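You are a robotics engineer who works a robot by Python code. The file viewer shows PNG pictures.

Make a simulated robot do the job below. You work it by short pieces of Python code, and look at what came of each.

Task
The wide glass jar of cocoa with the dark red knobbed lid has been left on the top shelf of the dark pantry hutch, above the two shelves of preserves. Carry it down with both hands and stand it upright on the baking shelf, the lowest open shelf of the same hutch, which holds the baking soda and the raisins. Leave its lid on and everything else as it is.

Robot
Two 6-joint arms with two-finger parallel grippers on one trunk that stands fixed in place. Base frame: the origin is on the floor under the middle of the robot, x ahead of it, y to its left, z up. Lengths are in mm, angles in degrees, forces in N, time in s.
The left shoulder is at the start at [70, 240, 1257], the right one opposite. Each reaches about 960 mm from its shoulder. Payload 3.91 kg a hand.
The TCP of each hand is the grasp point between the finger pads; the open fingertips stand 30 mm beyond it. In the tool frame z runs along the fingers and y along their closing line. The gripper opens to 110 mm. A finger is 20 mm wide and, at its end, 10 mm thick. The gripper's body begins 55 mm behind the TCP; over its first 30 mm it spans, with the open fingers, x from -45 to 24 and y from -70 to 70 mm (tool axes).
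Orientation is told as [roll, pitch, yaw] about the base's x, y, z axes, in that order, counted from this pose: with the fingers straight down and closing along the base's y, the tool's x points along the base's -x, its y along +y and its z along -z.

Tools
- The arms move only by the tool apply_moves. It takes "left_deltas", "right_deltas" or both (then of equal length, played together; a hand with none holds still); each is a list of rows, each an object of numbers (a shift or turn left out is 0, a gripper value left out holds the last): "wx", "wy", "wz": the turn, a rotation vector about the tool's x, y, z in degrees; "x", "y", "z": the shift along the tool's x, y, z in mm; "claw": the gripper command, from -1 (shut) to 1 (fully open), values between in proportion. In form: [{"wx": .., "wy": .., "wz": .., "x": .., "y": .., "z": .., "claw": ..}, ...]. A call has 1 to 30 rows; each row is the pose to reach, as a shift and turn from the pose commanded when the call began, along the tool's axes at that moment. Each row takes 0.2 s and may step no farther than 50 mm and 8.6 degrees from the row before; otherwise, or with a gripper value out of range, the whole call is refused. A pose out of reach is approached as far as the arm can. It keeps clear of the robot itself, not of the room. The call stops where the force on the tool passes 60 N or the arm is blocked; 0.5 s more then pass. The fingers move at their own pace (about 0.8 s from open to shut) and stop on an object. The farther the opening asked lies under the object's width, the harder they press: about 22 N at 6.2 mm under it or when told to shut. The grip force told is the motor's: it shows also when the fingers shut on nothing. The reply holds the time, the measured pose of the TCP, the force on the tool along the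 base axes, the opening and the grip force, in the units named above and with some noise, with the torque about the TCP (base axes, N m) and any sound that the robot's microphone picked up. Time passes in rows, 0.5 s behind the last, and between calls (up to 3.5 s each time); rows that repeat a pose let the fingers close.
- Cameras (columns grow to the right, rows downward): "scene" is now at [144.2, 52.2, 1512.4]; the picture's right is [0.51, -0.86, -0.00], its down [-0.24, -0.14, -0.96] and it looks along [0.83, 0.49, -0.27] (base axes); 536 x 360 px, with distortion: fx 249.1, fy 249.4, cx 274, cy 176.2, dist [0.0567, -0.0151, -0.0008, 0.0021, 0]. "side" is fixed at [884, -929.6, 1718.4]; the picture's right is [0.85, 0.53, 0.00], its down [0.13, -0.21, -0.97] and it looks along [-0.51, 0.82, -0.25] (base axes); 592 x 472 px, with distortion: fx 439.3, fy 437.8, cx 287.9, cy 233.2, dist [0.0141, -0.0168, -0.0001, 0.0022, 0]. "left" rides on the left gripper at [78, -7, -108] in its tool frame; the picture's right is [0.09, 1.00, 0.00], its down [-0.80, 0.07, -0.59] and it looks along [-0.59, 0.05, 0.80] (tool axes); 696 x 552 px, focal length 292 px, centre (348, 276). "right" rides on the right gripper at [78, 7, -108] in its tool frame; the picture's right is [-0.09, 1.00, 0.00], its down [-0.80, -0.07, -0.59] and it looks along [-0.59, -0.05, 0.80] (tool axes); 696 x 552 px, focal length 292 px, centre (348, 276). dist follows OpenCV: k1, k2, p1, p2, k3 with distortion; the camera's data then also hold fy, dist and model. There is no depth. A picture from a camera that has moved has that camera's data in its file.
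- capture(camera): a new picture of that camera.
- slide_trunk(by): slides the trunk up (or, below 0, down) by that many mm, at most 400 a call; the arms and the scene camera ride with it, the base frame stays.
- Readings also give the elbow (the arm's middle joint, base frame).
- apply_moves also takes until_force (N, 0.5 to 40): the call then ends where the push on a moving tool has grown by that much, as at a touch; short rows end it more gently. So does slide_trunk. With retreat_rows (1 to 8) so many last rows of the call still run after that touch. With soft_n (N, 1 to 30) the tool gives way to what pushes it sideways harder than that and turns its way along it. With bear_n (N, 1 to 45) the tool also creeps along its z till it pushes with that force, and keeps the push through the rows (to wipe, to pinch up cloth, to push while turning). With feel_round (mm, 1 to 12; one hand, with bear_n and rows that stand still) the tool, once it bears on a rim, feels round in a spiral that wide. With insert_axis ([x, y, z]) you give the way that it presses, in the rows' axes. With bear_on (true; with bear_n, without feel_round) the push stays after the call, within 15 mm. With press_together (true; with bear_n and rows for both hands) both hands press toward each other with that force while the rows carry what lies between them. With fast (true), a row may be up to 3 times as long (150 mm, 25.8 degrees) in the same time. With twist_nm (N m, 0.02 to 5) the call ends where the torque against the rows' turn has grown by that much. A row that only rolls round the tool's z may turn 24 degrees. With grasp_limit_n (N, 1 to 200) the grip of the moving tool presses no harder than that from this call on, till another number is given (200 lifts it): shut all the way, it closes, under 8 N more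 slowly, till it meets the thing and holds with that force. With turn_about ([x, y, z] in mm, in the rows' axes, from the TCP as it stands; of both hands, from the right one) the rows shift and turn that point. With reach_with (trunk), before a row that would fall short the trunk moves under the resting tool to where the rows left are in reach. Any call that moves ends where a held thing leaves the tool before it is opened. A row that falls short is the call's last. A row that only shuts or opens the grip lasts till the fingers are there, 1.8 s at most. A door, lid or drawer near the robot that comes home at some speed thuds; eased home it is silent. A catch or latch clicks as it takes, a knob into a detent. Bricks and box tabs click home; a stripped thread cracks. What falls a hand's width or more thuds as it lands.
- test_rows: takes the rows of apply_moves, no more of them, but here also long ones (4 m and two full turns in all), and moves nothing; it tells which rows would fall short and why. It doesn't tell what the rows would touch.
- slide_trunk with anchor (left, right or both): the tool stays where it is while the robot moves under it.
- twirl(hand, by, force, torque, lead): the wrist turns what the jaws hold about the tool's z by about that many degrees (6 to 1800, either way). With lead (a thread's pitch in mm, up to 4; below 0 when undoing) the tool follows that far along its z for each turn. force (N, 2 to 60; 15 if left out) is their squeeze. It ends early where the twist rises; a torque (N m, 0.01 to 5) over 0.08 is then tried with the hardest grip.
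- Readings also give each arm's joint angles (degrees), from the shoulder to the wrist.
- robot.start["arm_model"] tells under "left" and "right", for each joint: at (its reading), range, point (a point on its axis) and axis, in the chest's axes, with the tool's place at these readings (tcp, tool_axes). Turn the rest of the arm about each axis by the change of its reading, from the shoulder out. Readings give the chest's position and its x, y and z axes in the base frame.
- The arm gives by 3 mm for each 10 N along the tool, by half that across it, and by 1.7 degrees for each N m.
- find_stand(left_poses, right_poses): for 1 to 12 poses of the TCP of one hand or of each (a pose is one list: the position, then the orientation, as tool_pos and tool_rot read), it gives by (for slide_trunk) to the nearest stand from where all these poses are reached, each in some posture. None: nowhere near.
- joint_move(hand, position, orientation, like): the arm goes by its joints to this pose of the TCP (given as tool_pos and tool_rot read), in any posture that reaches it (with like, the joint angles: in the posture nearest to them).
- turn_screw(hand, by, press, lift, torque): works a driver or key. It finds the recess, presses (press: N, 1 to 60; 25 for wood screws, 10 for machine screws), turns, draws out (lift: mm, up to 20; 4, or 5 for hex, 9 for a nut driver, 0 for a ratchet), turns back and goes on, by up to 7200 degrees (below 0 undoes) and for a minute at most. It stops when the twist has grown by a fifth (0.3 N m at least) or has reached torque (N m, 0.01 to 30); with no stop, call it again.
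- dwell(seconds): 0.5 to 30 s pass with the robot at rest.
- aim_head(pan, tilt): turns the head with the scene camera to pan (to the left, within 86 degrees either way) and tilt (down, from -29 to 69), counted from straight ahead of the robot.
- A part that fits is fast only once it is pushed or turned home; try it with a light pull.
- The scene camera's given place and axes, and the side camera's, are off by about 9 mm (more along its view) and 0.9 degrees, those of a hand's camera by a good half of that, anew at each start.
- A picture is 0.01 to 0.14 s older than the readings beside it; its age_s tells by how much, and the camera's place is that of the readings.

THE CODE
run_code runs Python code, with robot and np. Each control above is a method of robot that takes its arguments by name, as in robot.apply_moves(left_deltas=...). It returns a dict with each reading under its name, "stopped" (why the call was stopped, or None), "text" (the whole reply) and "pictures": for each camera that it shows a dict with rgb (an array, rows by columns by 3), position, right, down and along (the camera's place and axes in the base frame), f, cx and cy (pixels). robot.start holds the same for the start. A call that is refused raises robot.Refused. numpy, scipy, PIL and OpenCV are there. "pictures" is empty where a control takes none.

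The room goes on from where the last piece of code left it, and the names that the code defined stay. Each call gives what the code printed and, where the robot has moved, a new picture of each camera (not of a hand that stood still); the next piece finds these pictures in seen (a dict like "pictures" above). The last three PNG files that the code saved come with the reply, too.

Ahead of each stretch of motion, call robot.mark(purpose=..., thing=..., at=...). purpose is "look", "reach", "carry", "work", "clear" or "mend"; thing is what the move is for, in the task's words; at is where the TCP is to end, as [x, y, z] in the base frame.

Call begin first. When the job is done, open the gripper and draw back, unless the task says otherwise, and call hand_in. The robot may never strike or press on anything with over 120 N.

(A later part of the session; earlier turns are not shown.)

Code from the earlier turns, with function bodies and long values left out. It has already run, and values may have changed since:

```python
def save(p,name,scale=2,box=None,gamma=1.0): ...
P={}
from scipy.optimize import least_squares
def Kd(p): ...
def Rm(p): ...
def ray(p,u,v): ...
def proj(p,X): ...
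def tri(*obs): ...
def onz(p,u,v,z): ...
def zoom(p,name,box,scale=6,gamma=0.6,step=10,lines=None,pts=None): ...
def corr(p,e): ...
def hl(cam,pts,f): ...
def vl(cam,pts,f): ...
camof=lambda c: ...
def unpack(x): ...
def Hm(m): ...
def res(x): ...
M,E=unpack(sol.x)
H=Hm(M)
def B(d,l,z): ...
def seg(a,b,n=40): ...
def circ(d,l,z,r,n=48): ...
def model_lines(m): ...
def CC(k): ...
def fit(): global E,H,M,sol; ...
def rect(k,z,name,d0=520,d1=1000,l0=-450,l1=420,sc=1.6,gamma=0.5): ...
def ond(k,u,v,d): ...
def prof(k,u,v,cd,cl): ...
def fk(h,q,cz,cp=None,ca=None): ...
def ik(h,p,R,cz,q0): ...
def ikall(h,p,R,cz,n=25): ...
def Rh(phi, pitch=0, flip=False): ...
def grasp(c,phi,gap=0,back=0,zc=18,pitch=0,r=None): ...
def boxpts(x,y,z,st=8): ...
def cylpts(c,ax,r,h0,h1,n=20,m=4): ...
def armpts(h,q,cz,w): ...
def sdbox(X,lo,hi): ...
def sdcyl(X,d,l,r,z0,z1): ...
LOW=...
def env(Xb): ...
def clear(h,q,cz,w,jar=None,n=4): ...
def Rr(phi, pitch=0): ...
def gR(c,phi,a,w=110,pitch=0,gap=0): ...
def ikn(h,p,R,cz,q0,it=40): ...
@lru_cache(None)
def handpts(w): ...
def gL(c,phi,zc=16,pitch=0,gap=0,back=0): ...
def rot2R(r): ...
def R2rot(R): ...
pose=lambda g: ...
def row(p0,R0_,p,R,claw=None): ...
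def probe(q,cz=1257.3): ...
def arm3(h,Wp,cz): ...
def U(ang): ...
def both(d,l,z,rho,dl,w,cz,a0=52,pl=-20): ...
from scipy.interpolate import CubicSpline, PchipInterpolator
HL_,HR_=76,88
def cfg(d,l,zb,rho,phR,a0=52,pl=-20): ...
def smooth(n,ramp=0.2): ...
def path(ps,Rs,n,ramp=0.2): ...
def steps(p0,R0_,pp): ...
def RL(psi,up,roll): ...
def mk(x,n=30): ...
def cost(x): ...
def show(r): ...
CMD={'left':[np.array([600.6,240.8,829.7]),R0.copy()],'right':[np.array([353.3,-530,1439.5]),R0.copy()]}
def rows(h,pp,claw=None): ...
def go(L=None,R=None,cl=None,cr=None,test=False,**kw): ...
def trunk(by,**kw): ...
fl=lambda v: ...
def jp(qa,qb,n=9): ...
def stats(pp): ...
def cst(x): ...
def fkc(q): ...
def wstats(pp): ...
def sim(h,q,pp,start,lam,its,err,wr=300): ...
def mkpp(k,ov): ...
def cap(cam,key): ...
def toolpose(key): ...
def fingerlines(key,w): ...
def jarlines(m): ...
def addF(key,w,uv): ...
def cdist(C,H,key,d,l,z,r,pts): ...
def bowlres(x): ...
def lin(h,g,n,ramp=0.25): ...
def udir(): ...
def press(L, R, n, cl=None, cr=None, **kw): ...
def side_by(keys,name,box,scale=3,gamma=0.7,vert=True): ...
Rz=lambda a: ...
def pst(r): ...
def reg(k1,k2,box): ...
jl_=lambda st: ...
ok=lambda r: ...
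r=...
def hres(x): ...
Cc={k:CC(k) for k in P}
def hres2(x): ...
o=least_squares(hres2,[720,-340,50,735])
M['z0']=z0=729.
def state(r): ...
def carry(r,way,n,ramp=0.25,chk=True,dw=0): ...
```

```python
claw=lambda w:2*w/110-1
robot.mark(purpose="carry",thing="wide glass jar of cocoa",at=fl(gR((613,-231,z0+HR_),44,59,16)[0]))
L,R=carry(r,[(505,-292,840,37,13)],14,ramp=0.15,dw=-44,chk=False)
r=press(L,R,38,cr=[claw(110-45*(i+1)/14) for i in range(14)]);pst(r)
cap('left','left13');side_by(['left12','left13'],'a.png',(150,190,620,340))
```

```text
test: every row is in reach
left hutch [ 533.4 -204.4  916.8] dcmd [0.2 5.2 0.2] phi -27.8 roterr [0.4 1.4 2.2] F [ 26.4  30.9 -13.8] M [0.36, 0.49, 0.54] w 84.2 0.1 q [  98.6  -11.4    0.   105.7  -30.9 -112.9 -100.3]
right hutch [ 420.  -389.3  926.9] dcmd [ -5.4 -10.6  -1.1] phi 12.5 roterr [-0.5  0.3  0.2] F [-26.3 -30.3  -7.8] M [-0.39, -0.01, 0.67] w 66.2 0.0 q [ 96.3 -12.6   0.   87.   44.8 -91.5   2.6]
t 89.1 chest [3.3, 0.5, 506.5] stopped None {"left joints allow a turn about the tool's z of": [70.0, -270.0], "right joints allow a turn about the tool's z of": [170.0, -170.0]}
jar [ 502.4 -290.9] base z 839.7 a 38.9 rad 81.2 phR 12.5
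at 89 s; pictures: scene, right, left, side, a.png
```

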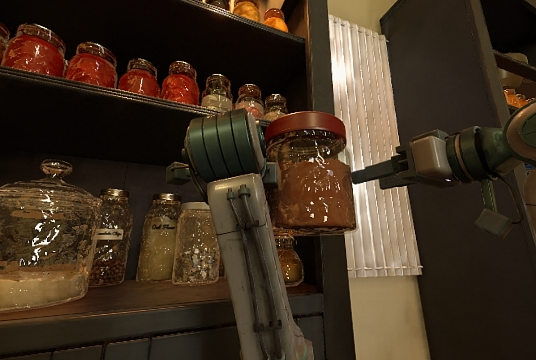

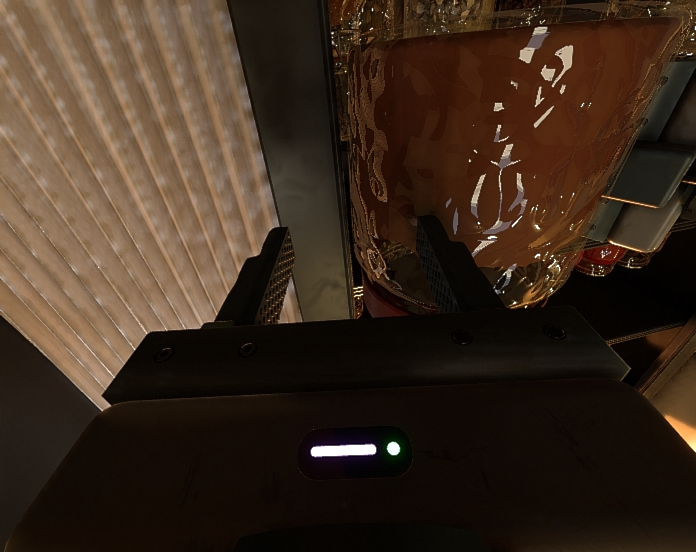

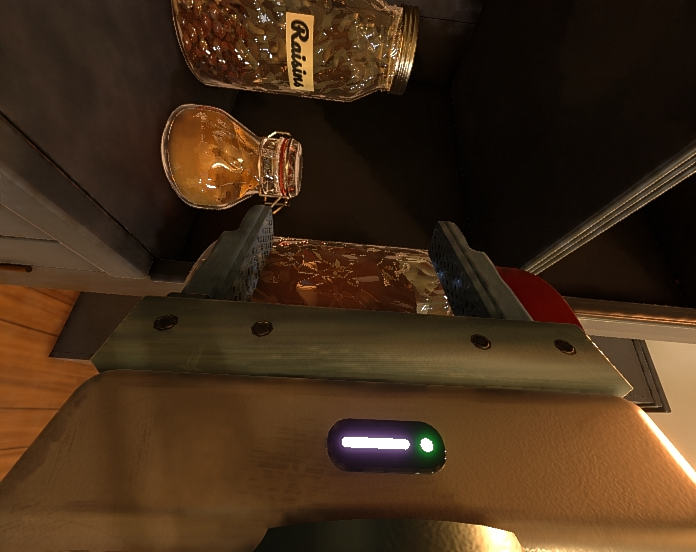

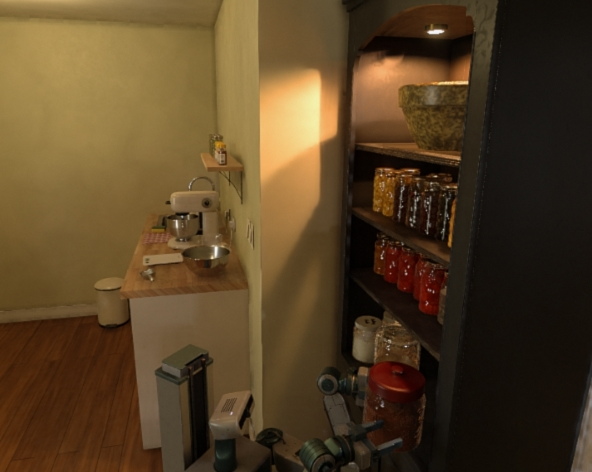

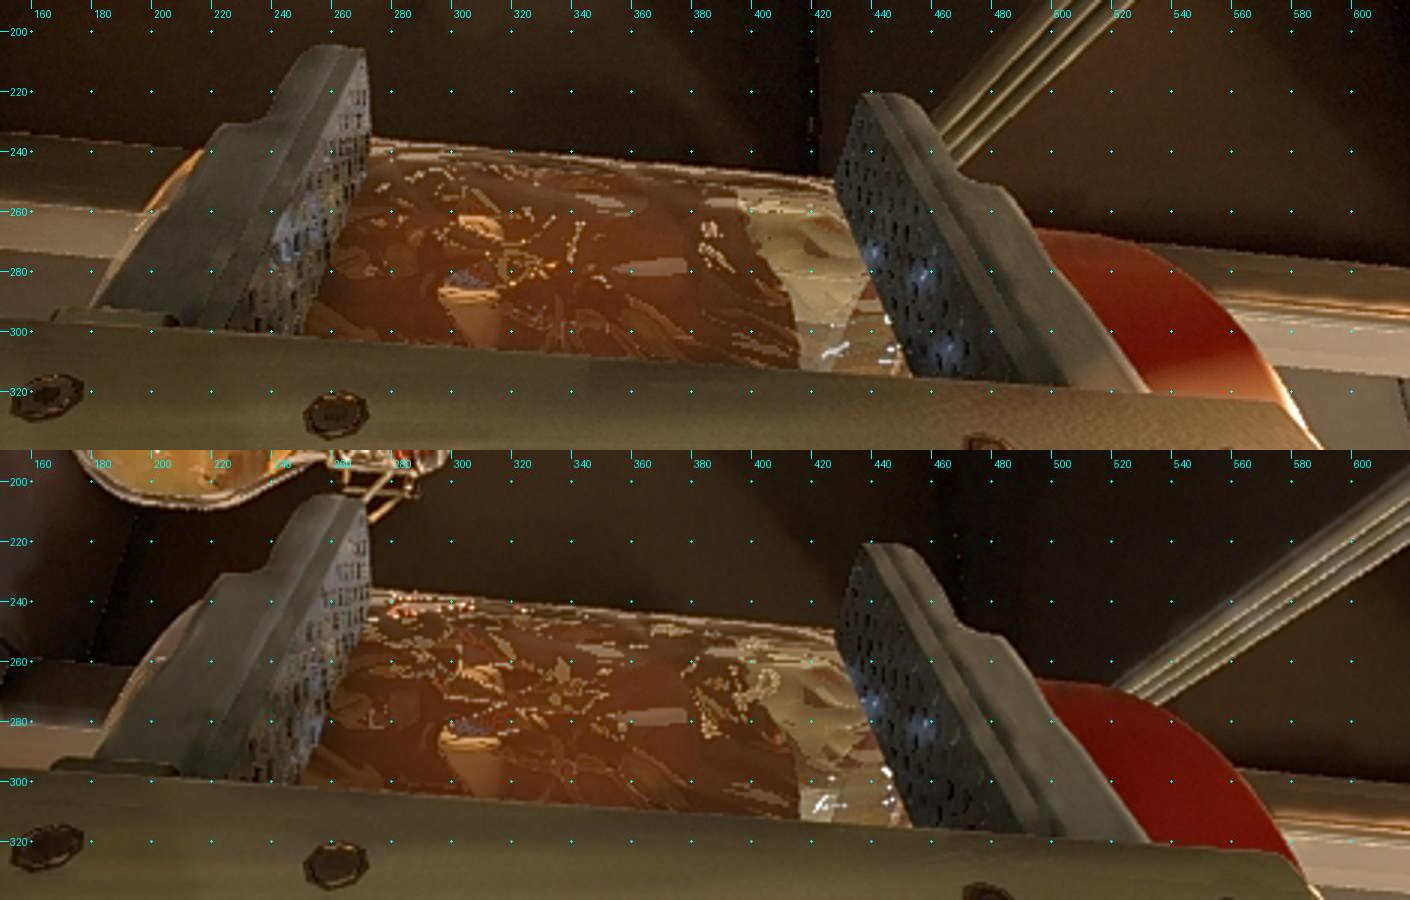

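```python
L,R=carry(r,[(556,-258,775,49,33)],14,ramp=0.15,dw=-45)
r=press(L,R,37,cr=[claw(65-45*(i+1)/14) for i in range(14)]);pst(r)
cap('left','left14');cap('right','right14');cap('scene','up14');side_by(['left13','left14'],'a.png',(150,190,620,340))
st=state(r)
hj=[circ(711,-336,z0+h,52) for h in(12,35)]
zoom(CC('up14'),'b.png',(130,110,430,340),4.5,gamma=0.45,step=20,lines=jl_(st)+[seg((M['df'],M['lr'],z0),(M['df'],200,z0))])
zoom(CC('right14'),'c.png',(150,0,696,340),2.5,gamma=0.45,step=20,lines=jl_(st)+model_lines(M))
```

```text
[ 511.7 -285.2  828.5   40.7   16.1] jar [(22, 'stileR'), (53, 'z1')] | L [ -10.1 -112.1] [(56.5, 'elbow', 'base'), (79.3, 'fore', 'base')] | R [-13.6 -89.4] 60.0 [(109.8, 'finger', 'sideR')]
[ 524.8 -277.2  812.6   43.1   21.1] jar [(20, 'stileR'), (57, 'sideR')] | L [  -9.5 -111.6] [(51.7, 'elbow', 'base'), (74.3, 'fore', 'base')] | R [-14.8 -87.5] 53.0 [(91.6, 'finger', 'stileR')]
[ 538.  -269.1  796.8   45.6   26.1] jar [(21, 'stileR'), (51, 'small')] | L [  -8.9 -110.9] [(46.8, 'elbow', 'base'), (69.2, 'fore', 'base')] | R [-15.9 -85.9] 45.0 [(74.8, 'finger', 'stileR')]
[ 551.1 -261.   780.9   48.1   31.1] jar [(24, 'stileR'), (42, 'small')] | L [  -8.2 -110.1] [(41.9, 'elbow', 'base'), (64.0, 'fore', 'base')] | R [-17.  -84.7] 38.0 [(59.9, 'finger', 'stileR')]
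[ 556. -258.  775.   49.   33.] jar [(25, 'stileR'), (39, 'small')] | L [  -7.9 -109.7] [(40.1, 'elbow', 'base'), (62.1, 'fore', 'base')] | R [-17.5 -84.4] 34.0 [(56.9, 'finger', 'stileR')]
test: every row is in reach
left hutch [ 573.2 -168.5  851.4] dcmd [ 3.7  3.5 -0.7] phi -17.8 roterr [0.3 1.2 2.1] F [ 20.5  31.  -13.5] M [0.27, 0.5, 0.82] w 84.4 1.3 q [  89.1   -9.     0.   114.6  -38.6 -109.6 -104.3]
right hutch [ 488.2 -351.8  861.5] dcmd [-3.9 -7.7 -0.7] phi 32.4 roterr [-0.6  0.2 -0.4] F [-20.4 -30.8  -8.2] M [-0.17, 0.01, 0.18] w 19.9 0.0 q [ 88.7 -17.5   0.   80.   60.2 -85.  -10.6]
t 92.4 chest [3.4, 0.7, 506.5] stopped None {"left joints allow a turn about the tool's z of": [60.0, -270.0], "right joints allow a turn about the tool's z of": [180.0, -160.0]}
jar [ 557.7 -259.1] base z 774.2 a 47.9 rad 82.3 phR 32.4
at 92 s; pictures: scene, right, left, side, a.png, b.png, c.png
```

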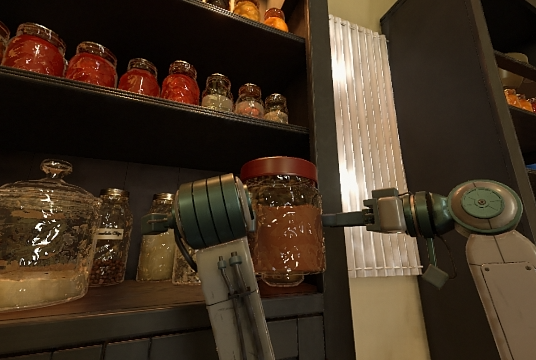

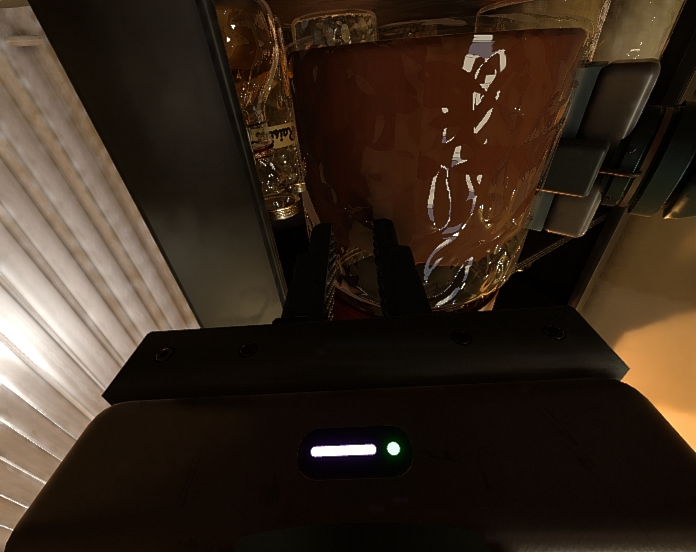

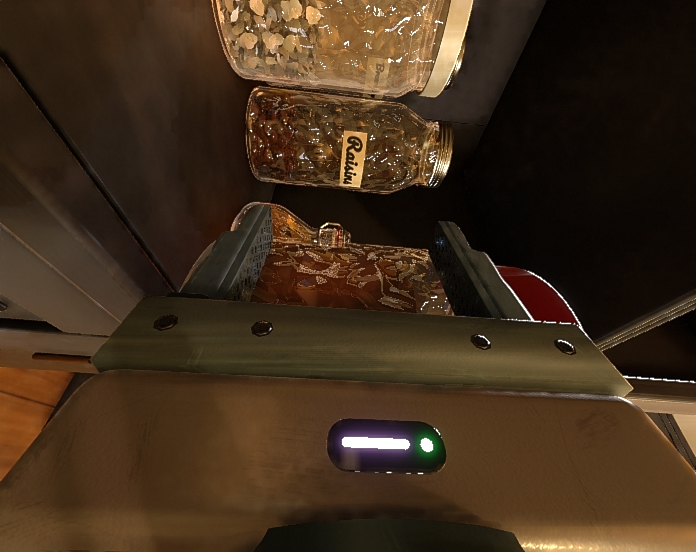

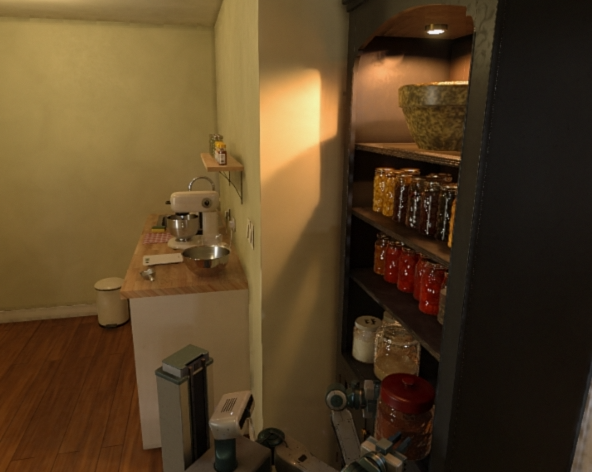

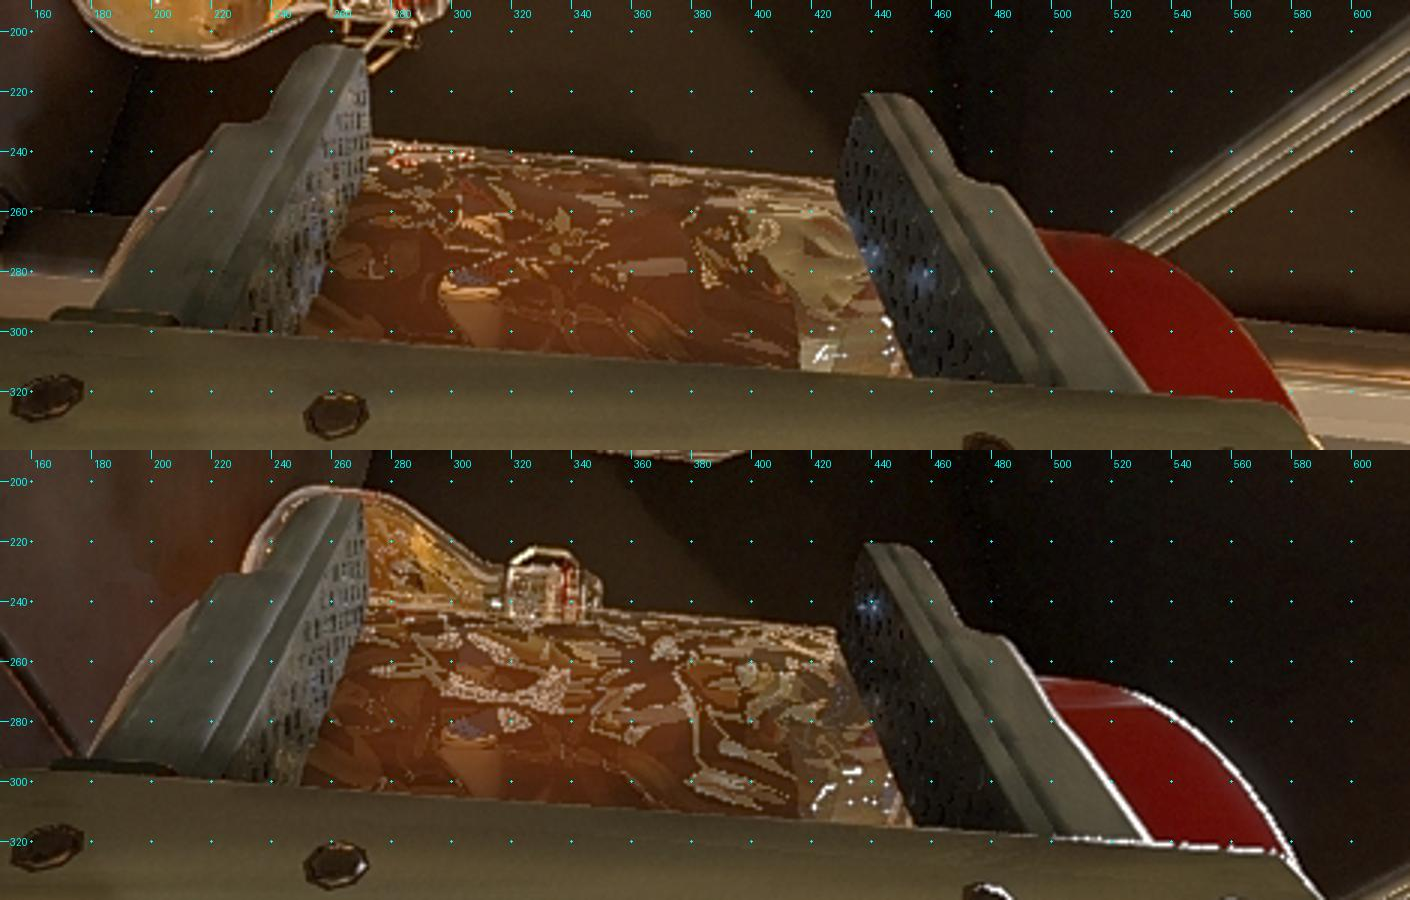

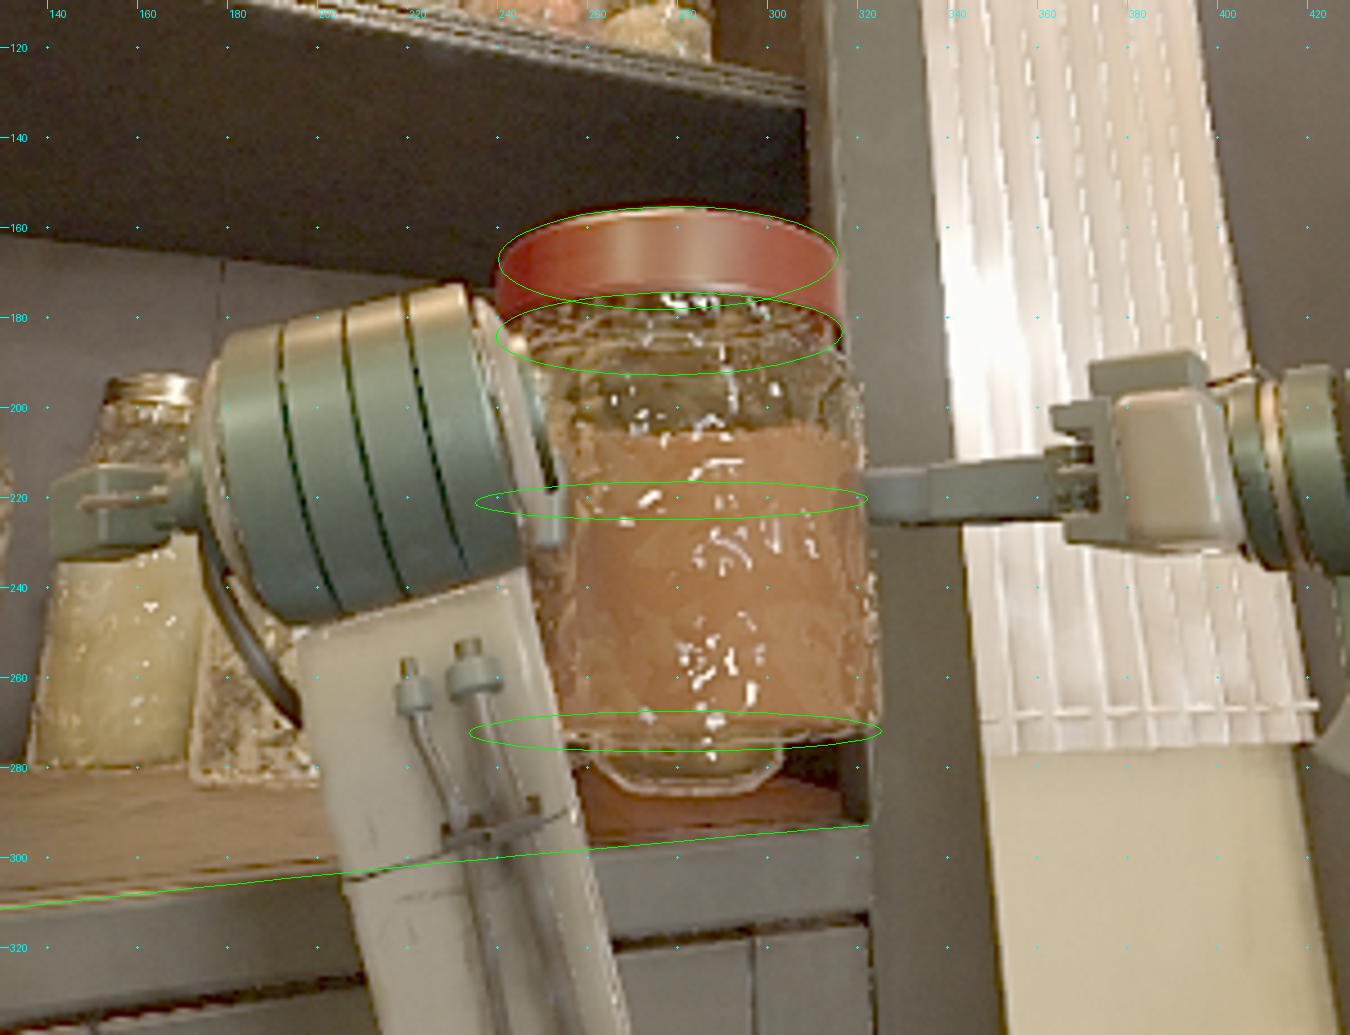

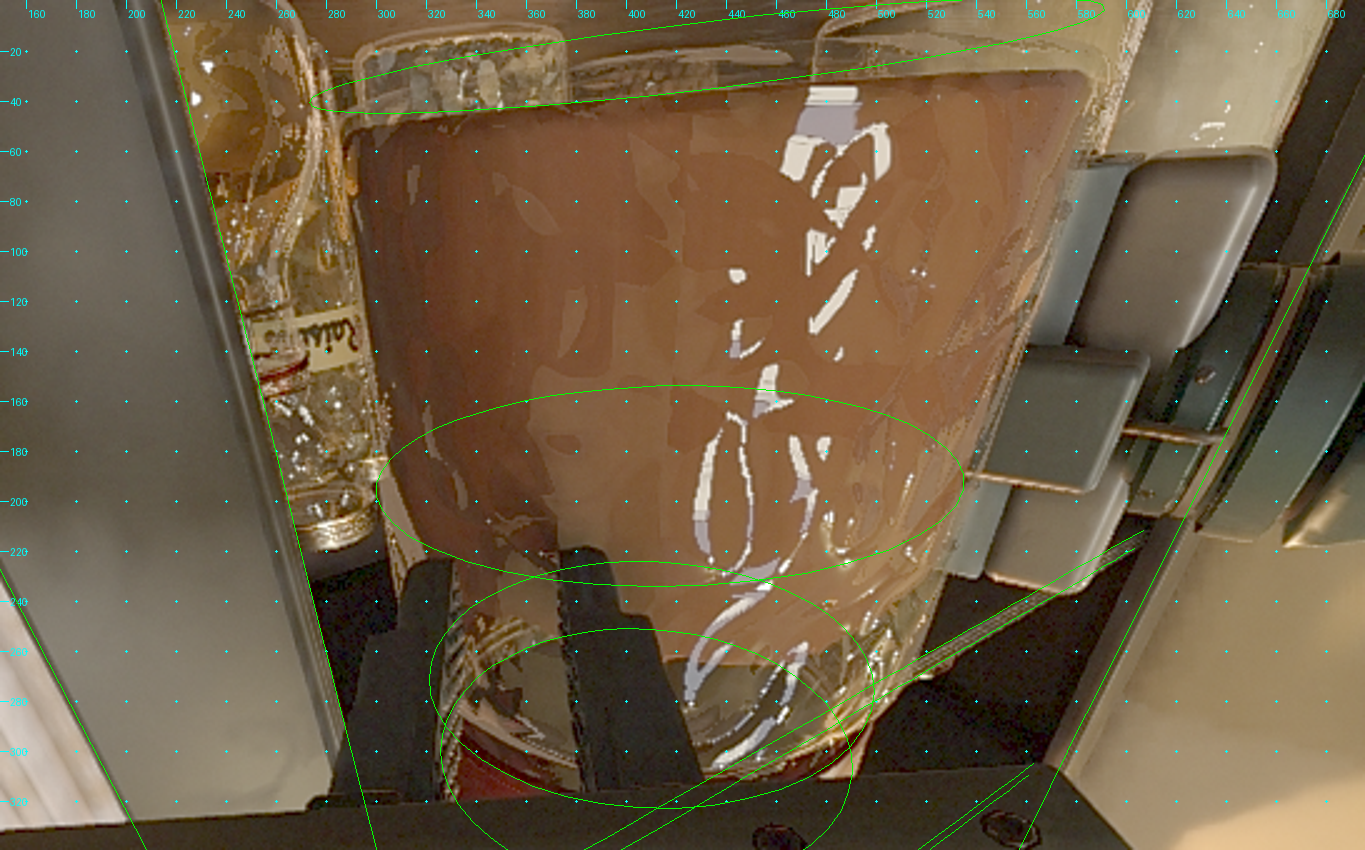

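```python
L,R=carry(r,[(592,-241,748,54.5,39),(614,-230,z0+7,58.5,44)],13)
dn=lambda g,k:(g[0]+np.array([0,0,-k]),g[1])
go(L=L+[dn(L[-1],14)]*4,R=R+[(dn(R[-1],14)[0]+np.array([0,k,0]),R[-1][1]) for k in(0,4,8,12)],test=True)
```

```text
[ 566.2 -254.6  766.8   49.6   33.9] jar [(27, 'stileR'), (31, 'small')] | L [  -7.3 -108.8] [(36.8, 'elbow', 'base'), (58.0, 'finger', 'base')] | R [-18.1 -83.8] 30.0 [(48.5, 'finger', 'stileR')]
[ 582.2 -246.1  754.5   52.7   37. ] jar [(22, 'small'), (26, 'base')] | L [  -6.3 -107.4] [(31.5, 'elbow', 'base'), (45.7, 'finger', 'base')] | R [-19.2 -82.5] 22.0 [(32.6, 'finger', 'stileR')]
[ 598.8 -237.5  743.9   55.8   40.5] jar [(14, 'small'), (15, 'base')] | L [  -5.1 -105.9] [(25.5, 'elbow', 'base'), (35.1, 'finger', 'base')] | R [-20.1 -81.3] 16.0 [(22.1, 'finger', 'stileR')]
[ 612.6 -230.7  736.7   58.3   43.7] jar [(8, 'base'), (9, 'small')] | L [  -4.1 -104.7] [(20.2, 'elbow', 'base'), (27.8, 'finger', 'base')] | R [-20.6 -80.5] 12.0 [(9.4, 'finger', 'stileR')]
[ 614.  -230.   736.    58.5   44. ] jar [(7, 'base'), (9, 'small')] | L [  -4.  -104.5] [(19.7, 'elbow', 'base'), (27.2, 'finger', 'base')] | R [-20.7 -80.4] 12.0 [(8.3, 'finger', 'stileR')]
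test: every row is in reach
at 92 s; pictures: scene, side
```

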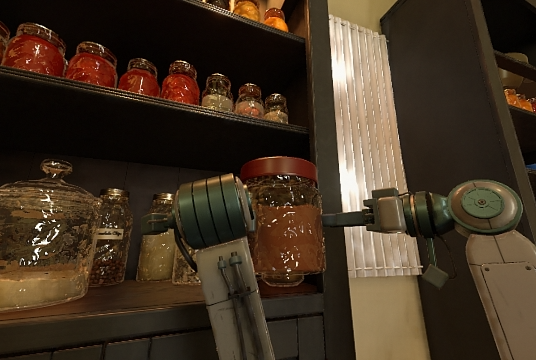

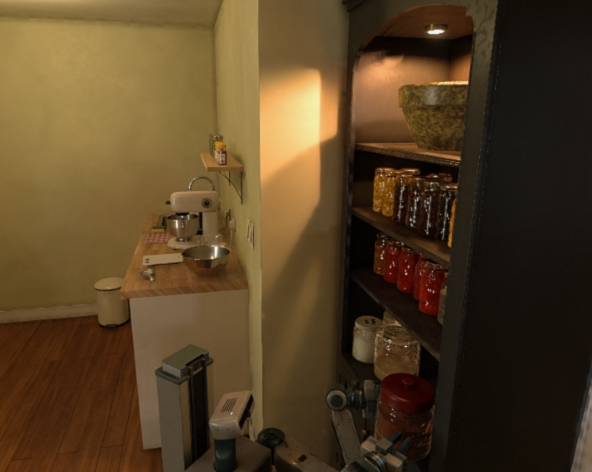

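```python
L,R=carry(r,[(593,-238,749,54.5,39),(617,-224,z0+7,59,44)],13)
go(L=L+[dn(L[-1],14)]*3,R=R+[(dn(R[-1],14)[0]+np.array([0,k,0]),R[-1][1]) for k in(0,4,8)],test=True)
r=press(L,R,35);pst(r)
```

```text
[ 566.8 -253.7  767.    49.6   34. ] jar [(27, 'stileR'), (31, 'small')] | L [  -7.1 -108.9] [(35.6, 'elbow', 'base'), (57.1, 'fore', 'base')] | R [-18.2 -83.8] 29.0 [(48.1, 'finger', 'stileR')]
[ 583.8 -243.5  754.9   52.8   37.2] jar [(22, 'small'), (26, 'base')] | L [  -5.8 -107.6] [(28.5, 'elbow', 'base'), (46.1, 'finger', 'base')] | R [-19.5 -82.4] 20.0 [(33.0, 'finger', 'stileR')]
[ 601.2 -233.2  744.2   56.    40.7] jar [(15, 'base'), (15, 'small')] | L [  -4.3 -106.2] [(21.1, 'elbow', 'base'), (35.3, 'finger', 'base')] | R [-20.5 -81.1] 12.0 [(20.9, 'finger', 'stileR')]
[ 615.6 -224.8  736.7   58.7   43.7] jar [(8, 'base'), (12, 'small')] | L [  -3.1 -105.1] [(15.1, 'elbow', 'base'), (27.9, 'finger', 'base')] | R [-21.2 -80.1] 6.0 [(10.8, 'finger', 'stileR')]
[ 617. -224.  736.   59.   44.] jar [(7, 'base'), (11, 'small')] | L [  -3. -105.] [(14.5, 'elbow', 'base'), (27.2, 'finger', 'base')] | R [-21.3 -80. ] 6.0 [(9.8, 'finger', 'stileR')]
test: every row is in reach
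test: every row is in reach
left hutch [ 616.2 -134.   813.8] dcmd [2.7 3.  0.6] phi -6.9 roterr [0.3 1.1 1.9] F [ 13.9  32.7 -14. ] M [0.31, 0.4, 0.89] w 84.5 1.9 q [  82.7   -4.3    0.   117.   -44.1 -105.  -104. ]
right hutch [ 568.6 -329.8  822.6] dcmd [-0.2 -9.2 -0.7] phi 43.9 roterr [-0.1  0.2 -0.4] F [-13.9 -32.7  -7.8] M [-0.13, -0.0, 0.26] w 20.6 0.0 q [ 88.8 -21.3   0.   63.1  69.7 -80.2 -26.5]
t 95.5 chest [3.5, 1.0, 506.5] stopped None {"left joints allow a turn about the tool's z of": [60.0, -270.0], "right joints allow a turn about the tool's z of": [190.0, -140.0]}
jar [ 618.2 -225.9] base z 735.9 a 59.0 rad 81.6 phR 43.9
at 96 s; pictures: scene, right, left, side
```

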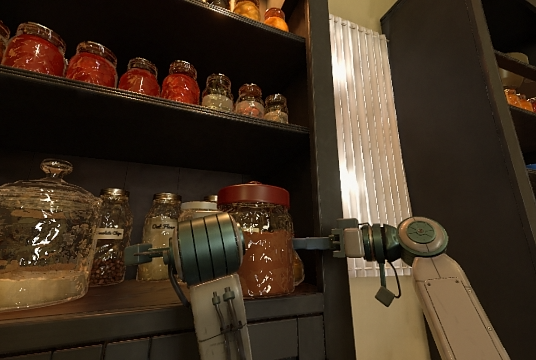

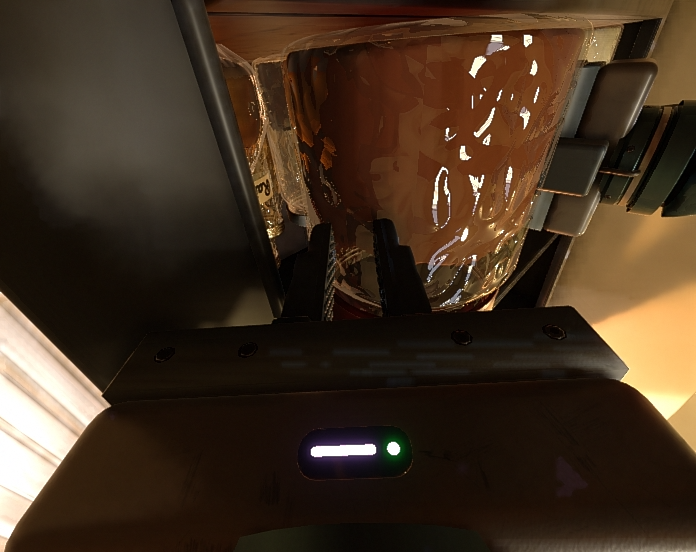

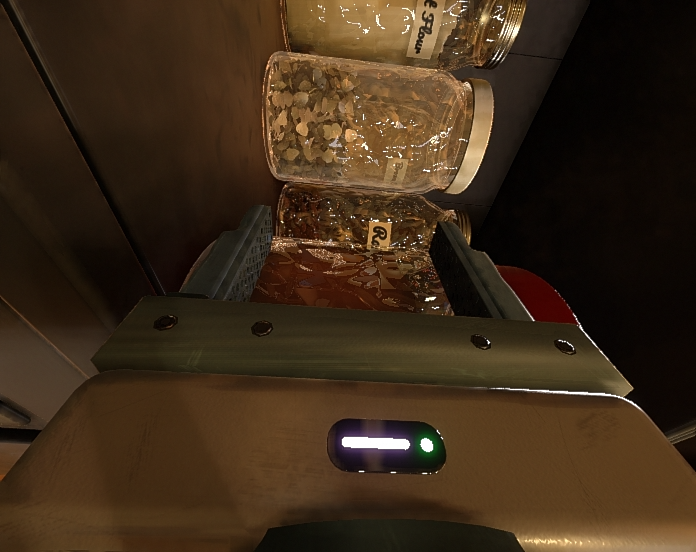

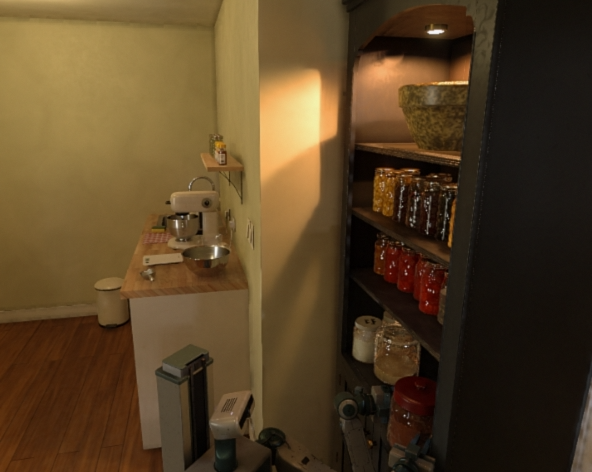

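```python
def down(k,n):
    st=state(r);L,R=carry(r,[(st['c'][0],st['c'][1],st['zb']-k,st['a'],st['phR'])],n,chk=False)
    return press(L,R,32)
r=down(9,6);pst(r)
```

```text
test: every row is in reach
left hutch [ 612.6 -132.8  807.9] dcmd [-2.4  6.   3.1] phi -7.1 roterr [-0.3 -0.1  1.7] F [10.6 29.7 -7.9] M [-0.17, -0.06, 0.84] w 84.2 0.3 q [  81.2   -4.4    0.   118.5  -43.7 -103.9 -103.5]
right hutch [ 566.4 -328.8  816.7] dcmd [-4.1 -6.7  3.1] phi 44.2 roterr [-0.2 -0.6 -0.1] F [-13.5 -28.8   1.3] M [-0.03, -0.29, 0.32] w 21.2 0.2 q [ 87.5 -21.6   0.   64.4  69.6 -80.1 -27.1]
t 97.0 chest [1.2, 0.6, 507.0] stopped None {"left joints allow a turn about the tool's z of": [60.0, -270.0], "right joints allow a turn about the tool's z of": [190.0, -140.0]}
jar [ 614.2 -224.7] base z 730.5 a 59.7 rad 80.8 phR 44.2
at 97 s; pictures: scene, right, left, side
```

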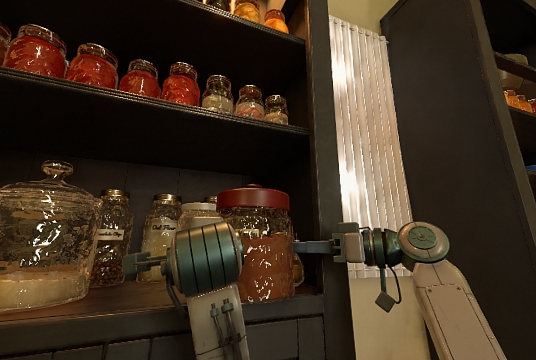

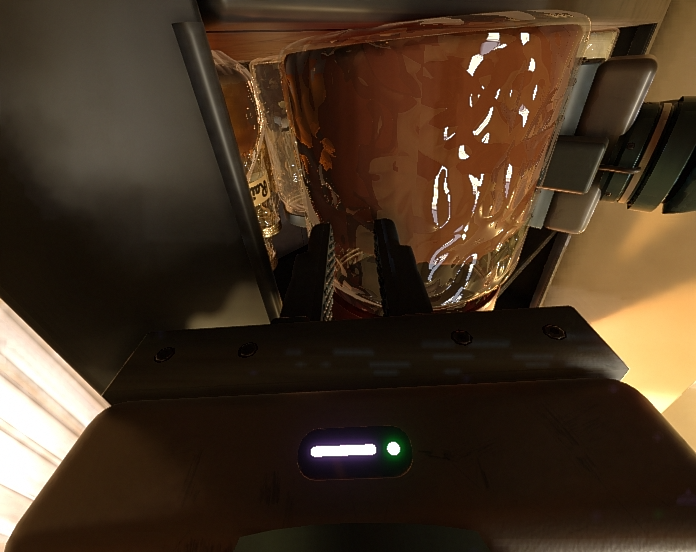

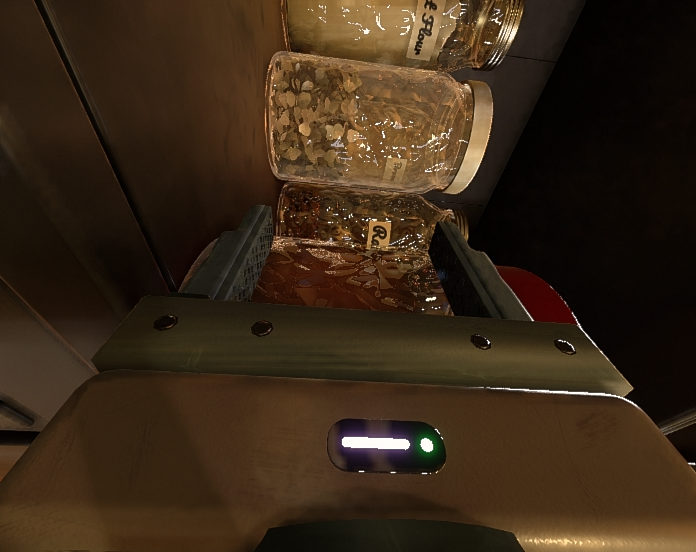

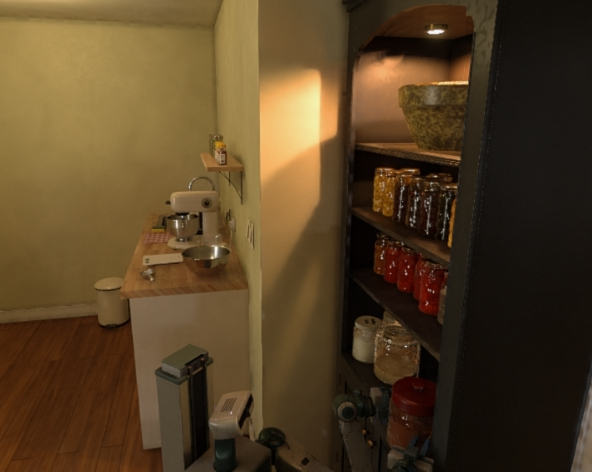

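```python
st=state(r);u=st['pl']-st['pr'];u[2]=0;u/=np.linalg.norm(u)
CMD['left'][0]=st['pl']-5*u;CMD['right'][0]=st['pr']+9*u
robot.mark(purpose="clear",thing="wide glass jar of cocoa",at=fl(CMD['right'][0]-u*20))
r=go(L=lin('left',(CMD['left'][0]+U(np.array(88.))*11+[0,0,-2],CMD['left'][1]),6),R=lin('right',(CMD['right'][0]-U(np.array(57.))*20,CMD['right'][1]),6))
cap('left','left15');cap('right','right15');cap('scene','up15');cap('side','side15')
st['zb']=z0
zoom(CC('up15'),'b.png',(130,140,400,340),4.5,gamma=0.45,step=20,lines=jl_(st)+[seg((M['df'],M['lr'],z0),(M['df'],200,z0))])
zoom(CC('right15'),'c.png',(150,0,696,340),2.5,gamma=0.45,step=20,lines=jl_(st))
```

```text
test: every row is in reach
left hutch [ 609.4 -129.6  807.7] dcmd [-2.4 -2.9  1.8] phi -9.0 roterr [-0.  -0.1 -0.2] F [0.5 0.2 0.1] M [-0.01, -0.03, 0.01] w 84.1 0.1 q [  81.4   -3.3    0.   119.5  -41.  -105.5 -103.8]
right hutch [ 563.  -333.7  819.9] dcmd [5.5 3.1 3.2] phi 44.5 roterr [ 0.1 -0.1  0.2] F [-1.   0.3 -0.4] M [0.01, -0.04, 0.02] w 19.8 0.1 q [ 87.9 -21.    0.   64.1  70.2 -80.5 -26.7]
t 99.8 chest [1.0, 0.5, 506.9] stopped None {"left joints allow a turn about the tool's z of": [60.0, -270.0], "right joints allow a turn about the tool's z of": [190.0, -140.0]}
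at 100 s; pictures: scene, right, left, side, b.png, c.png
```

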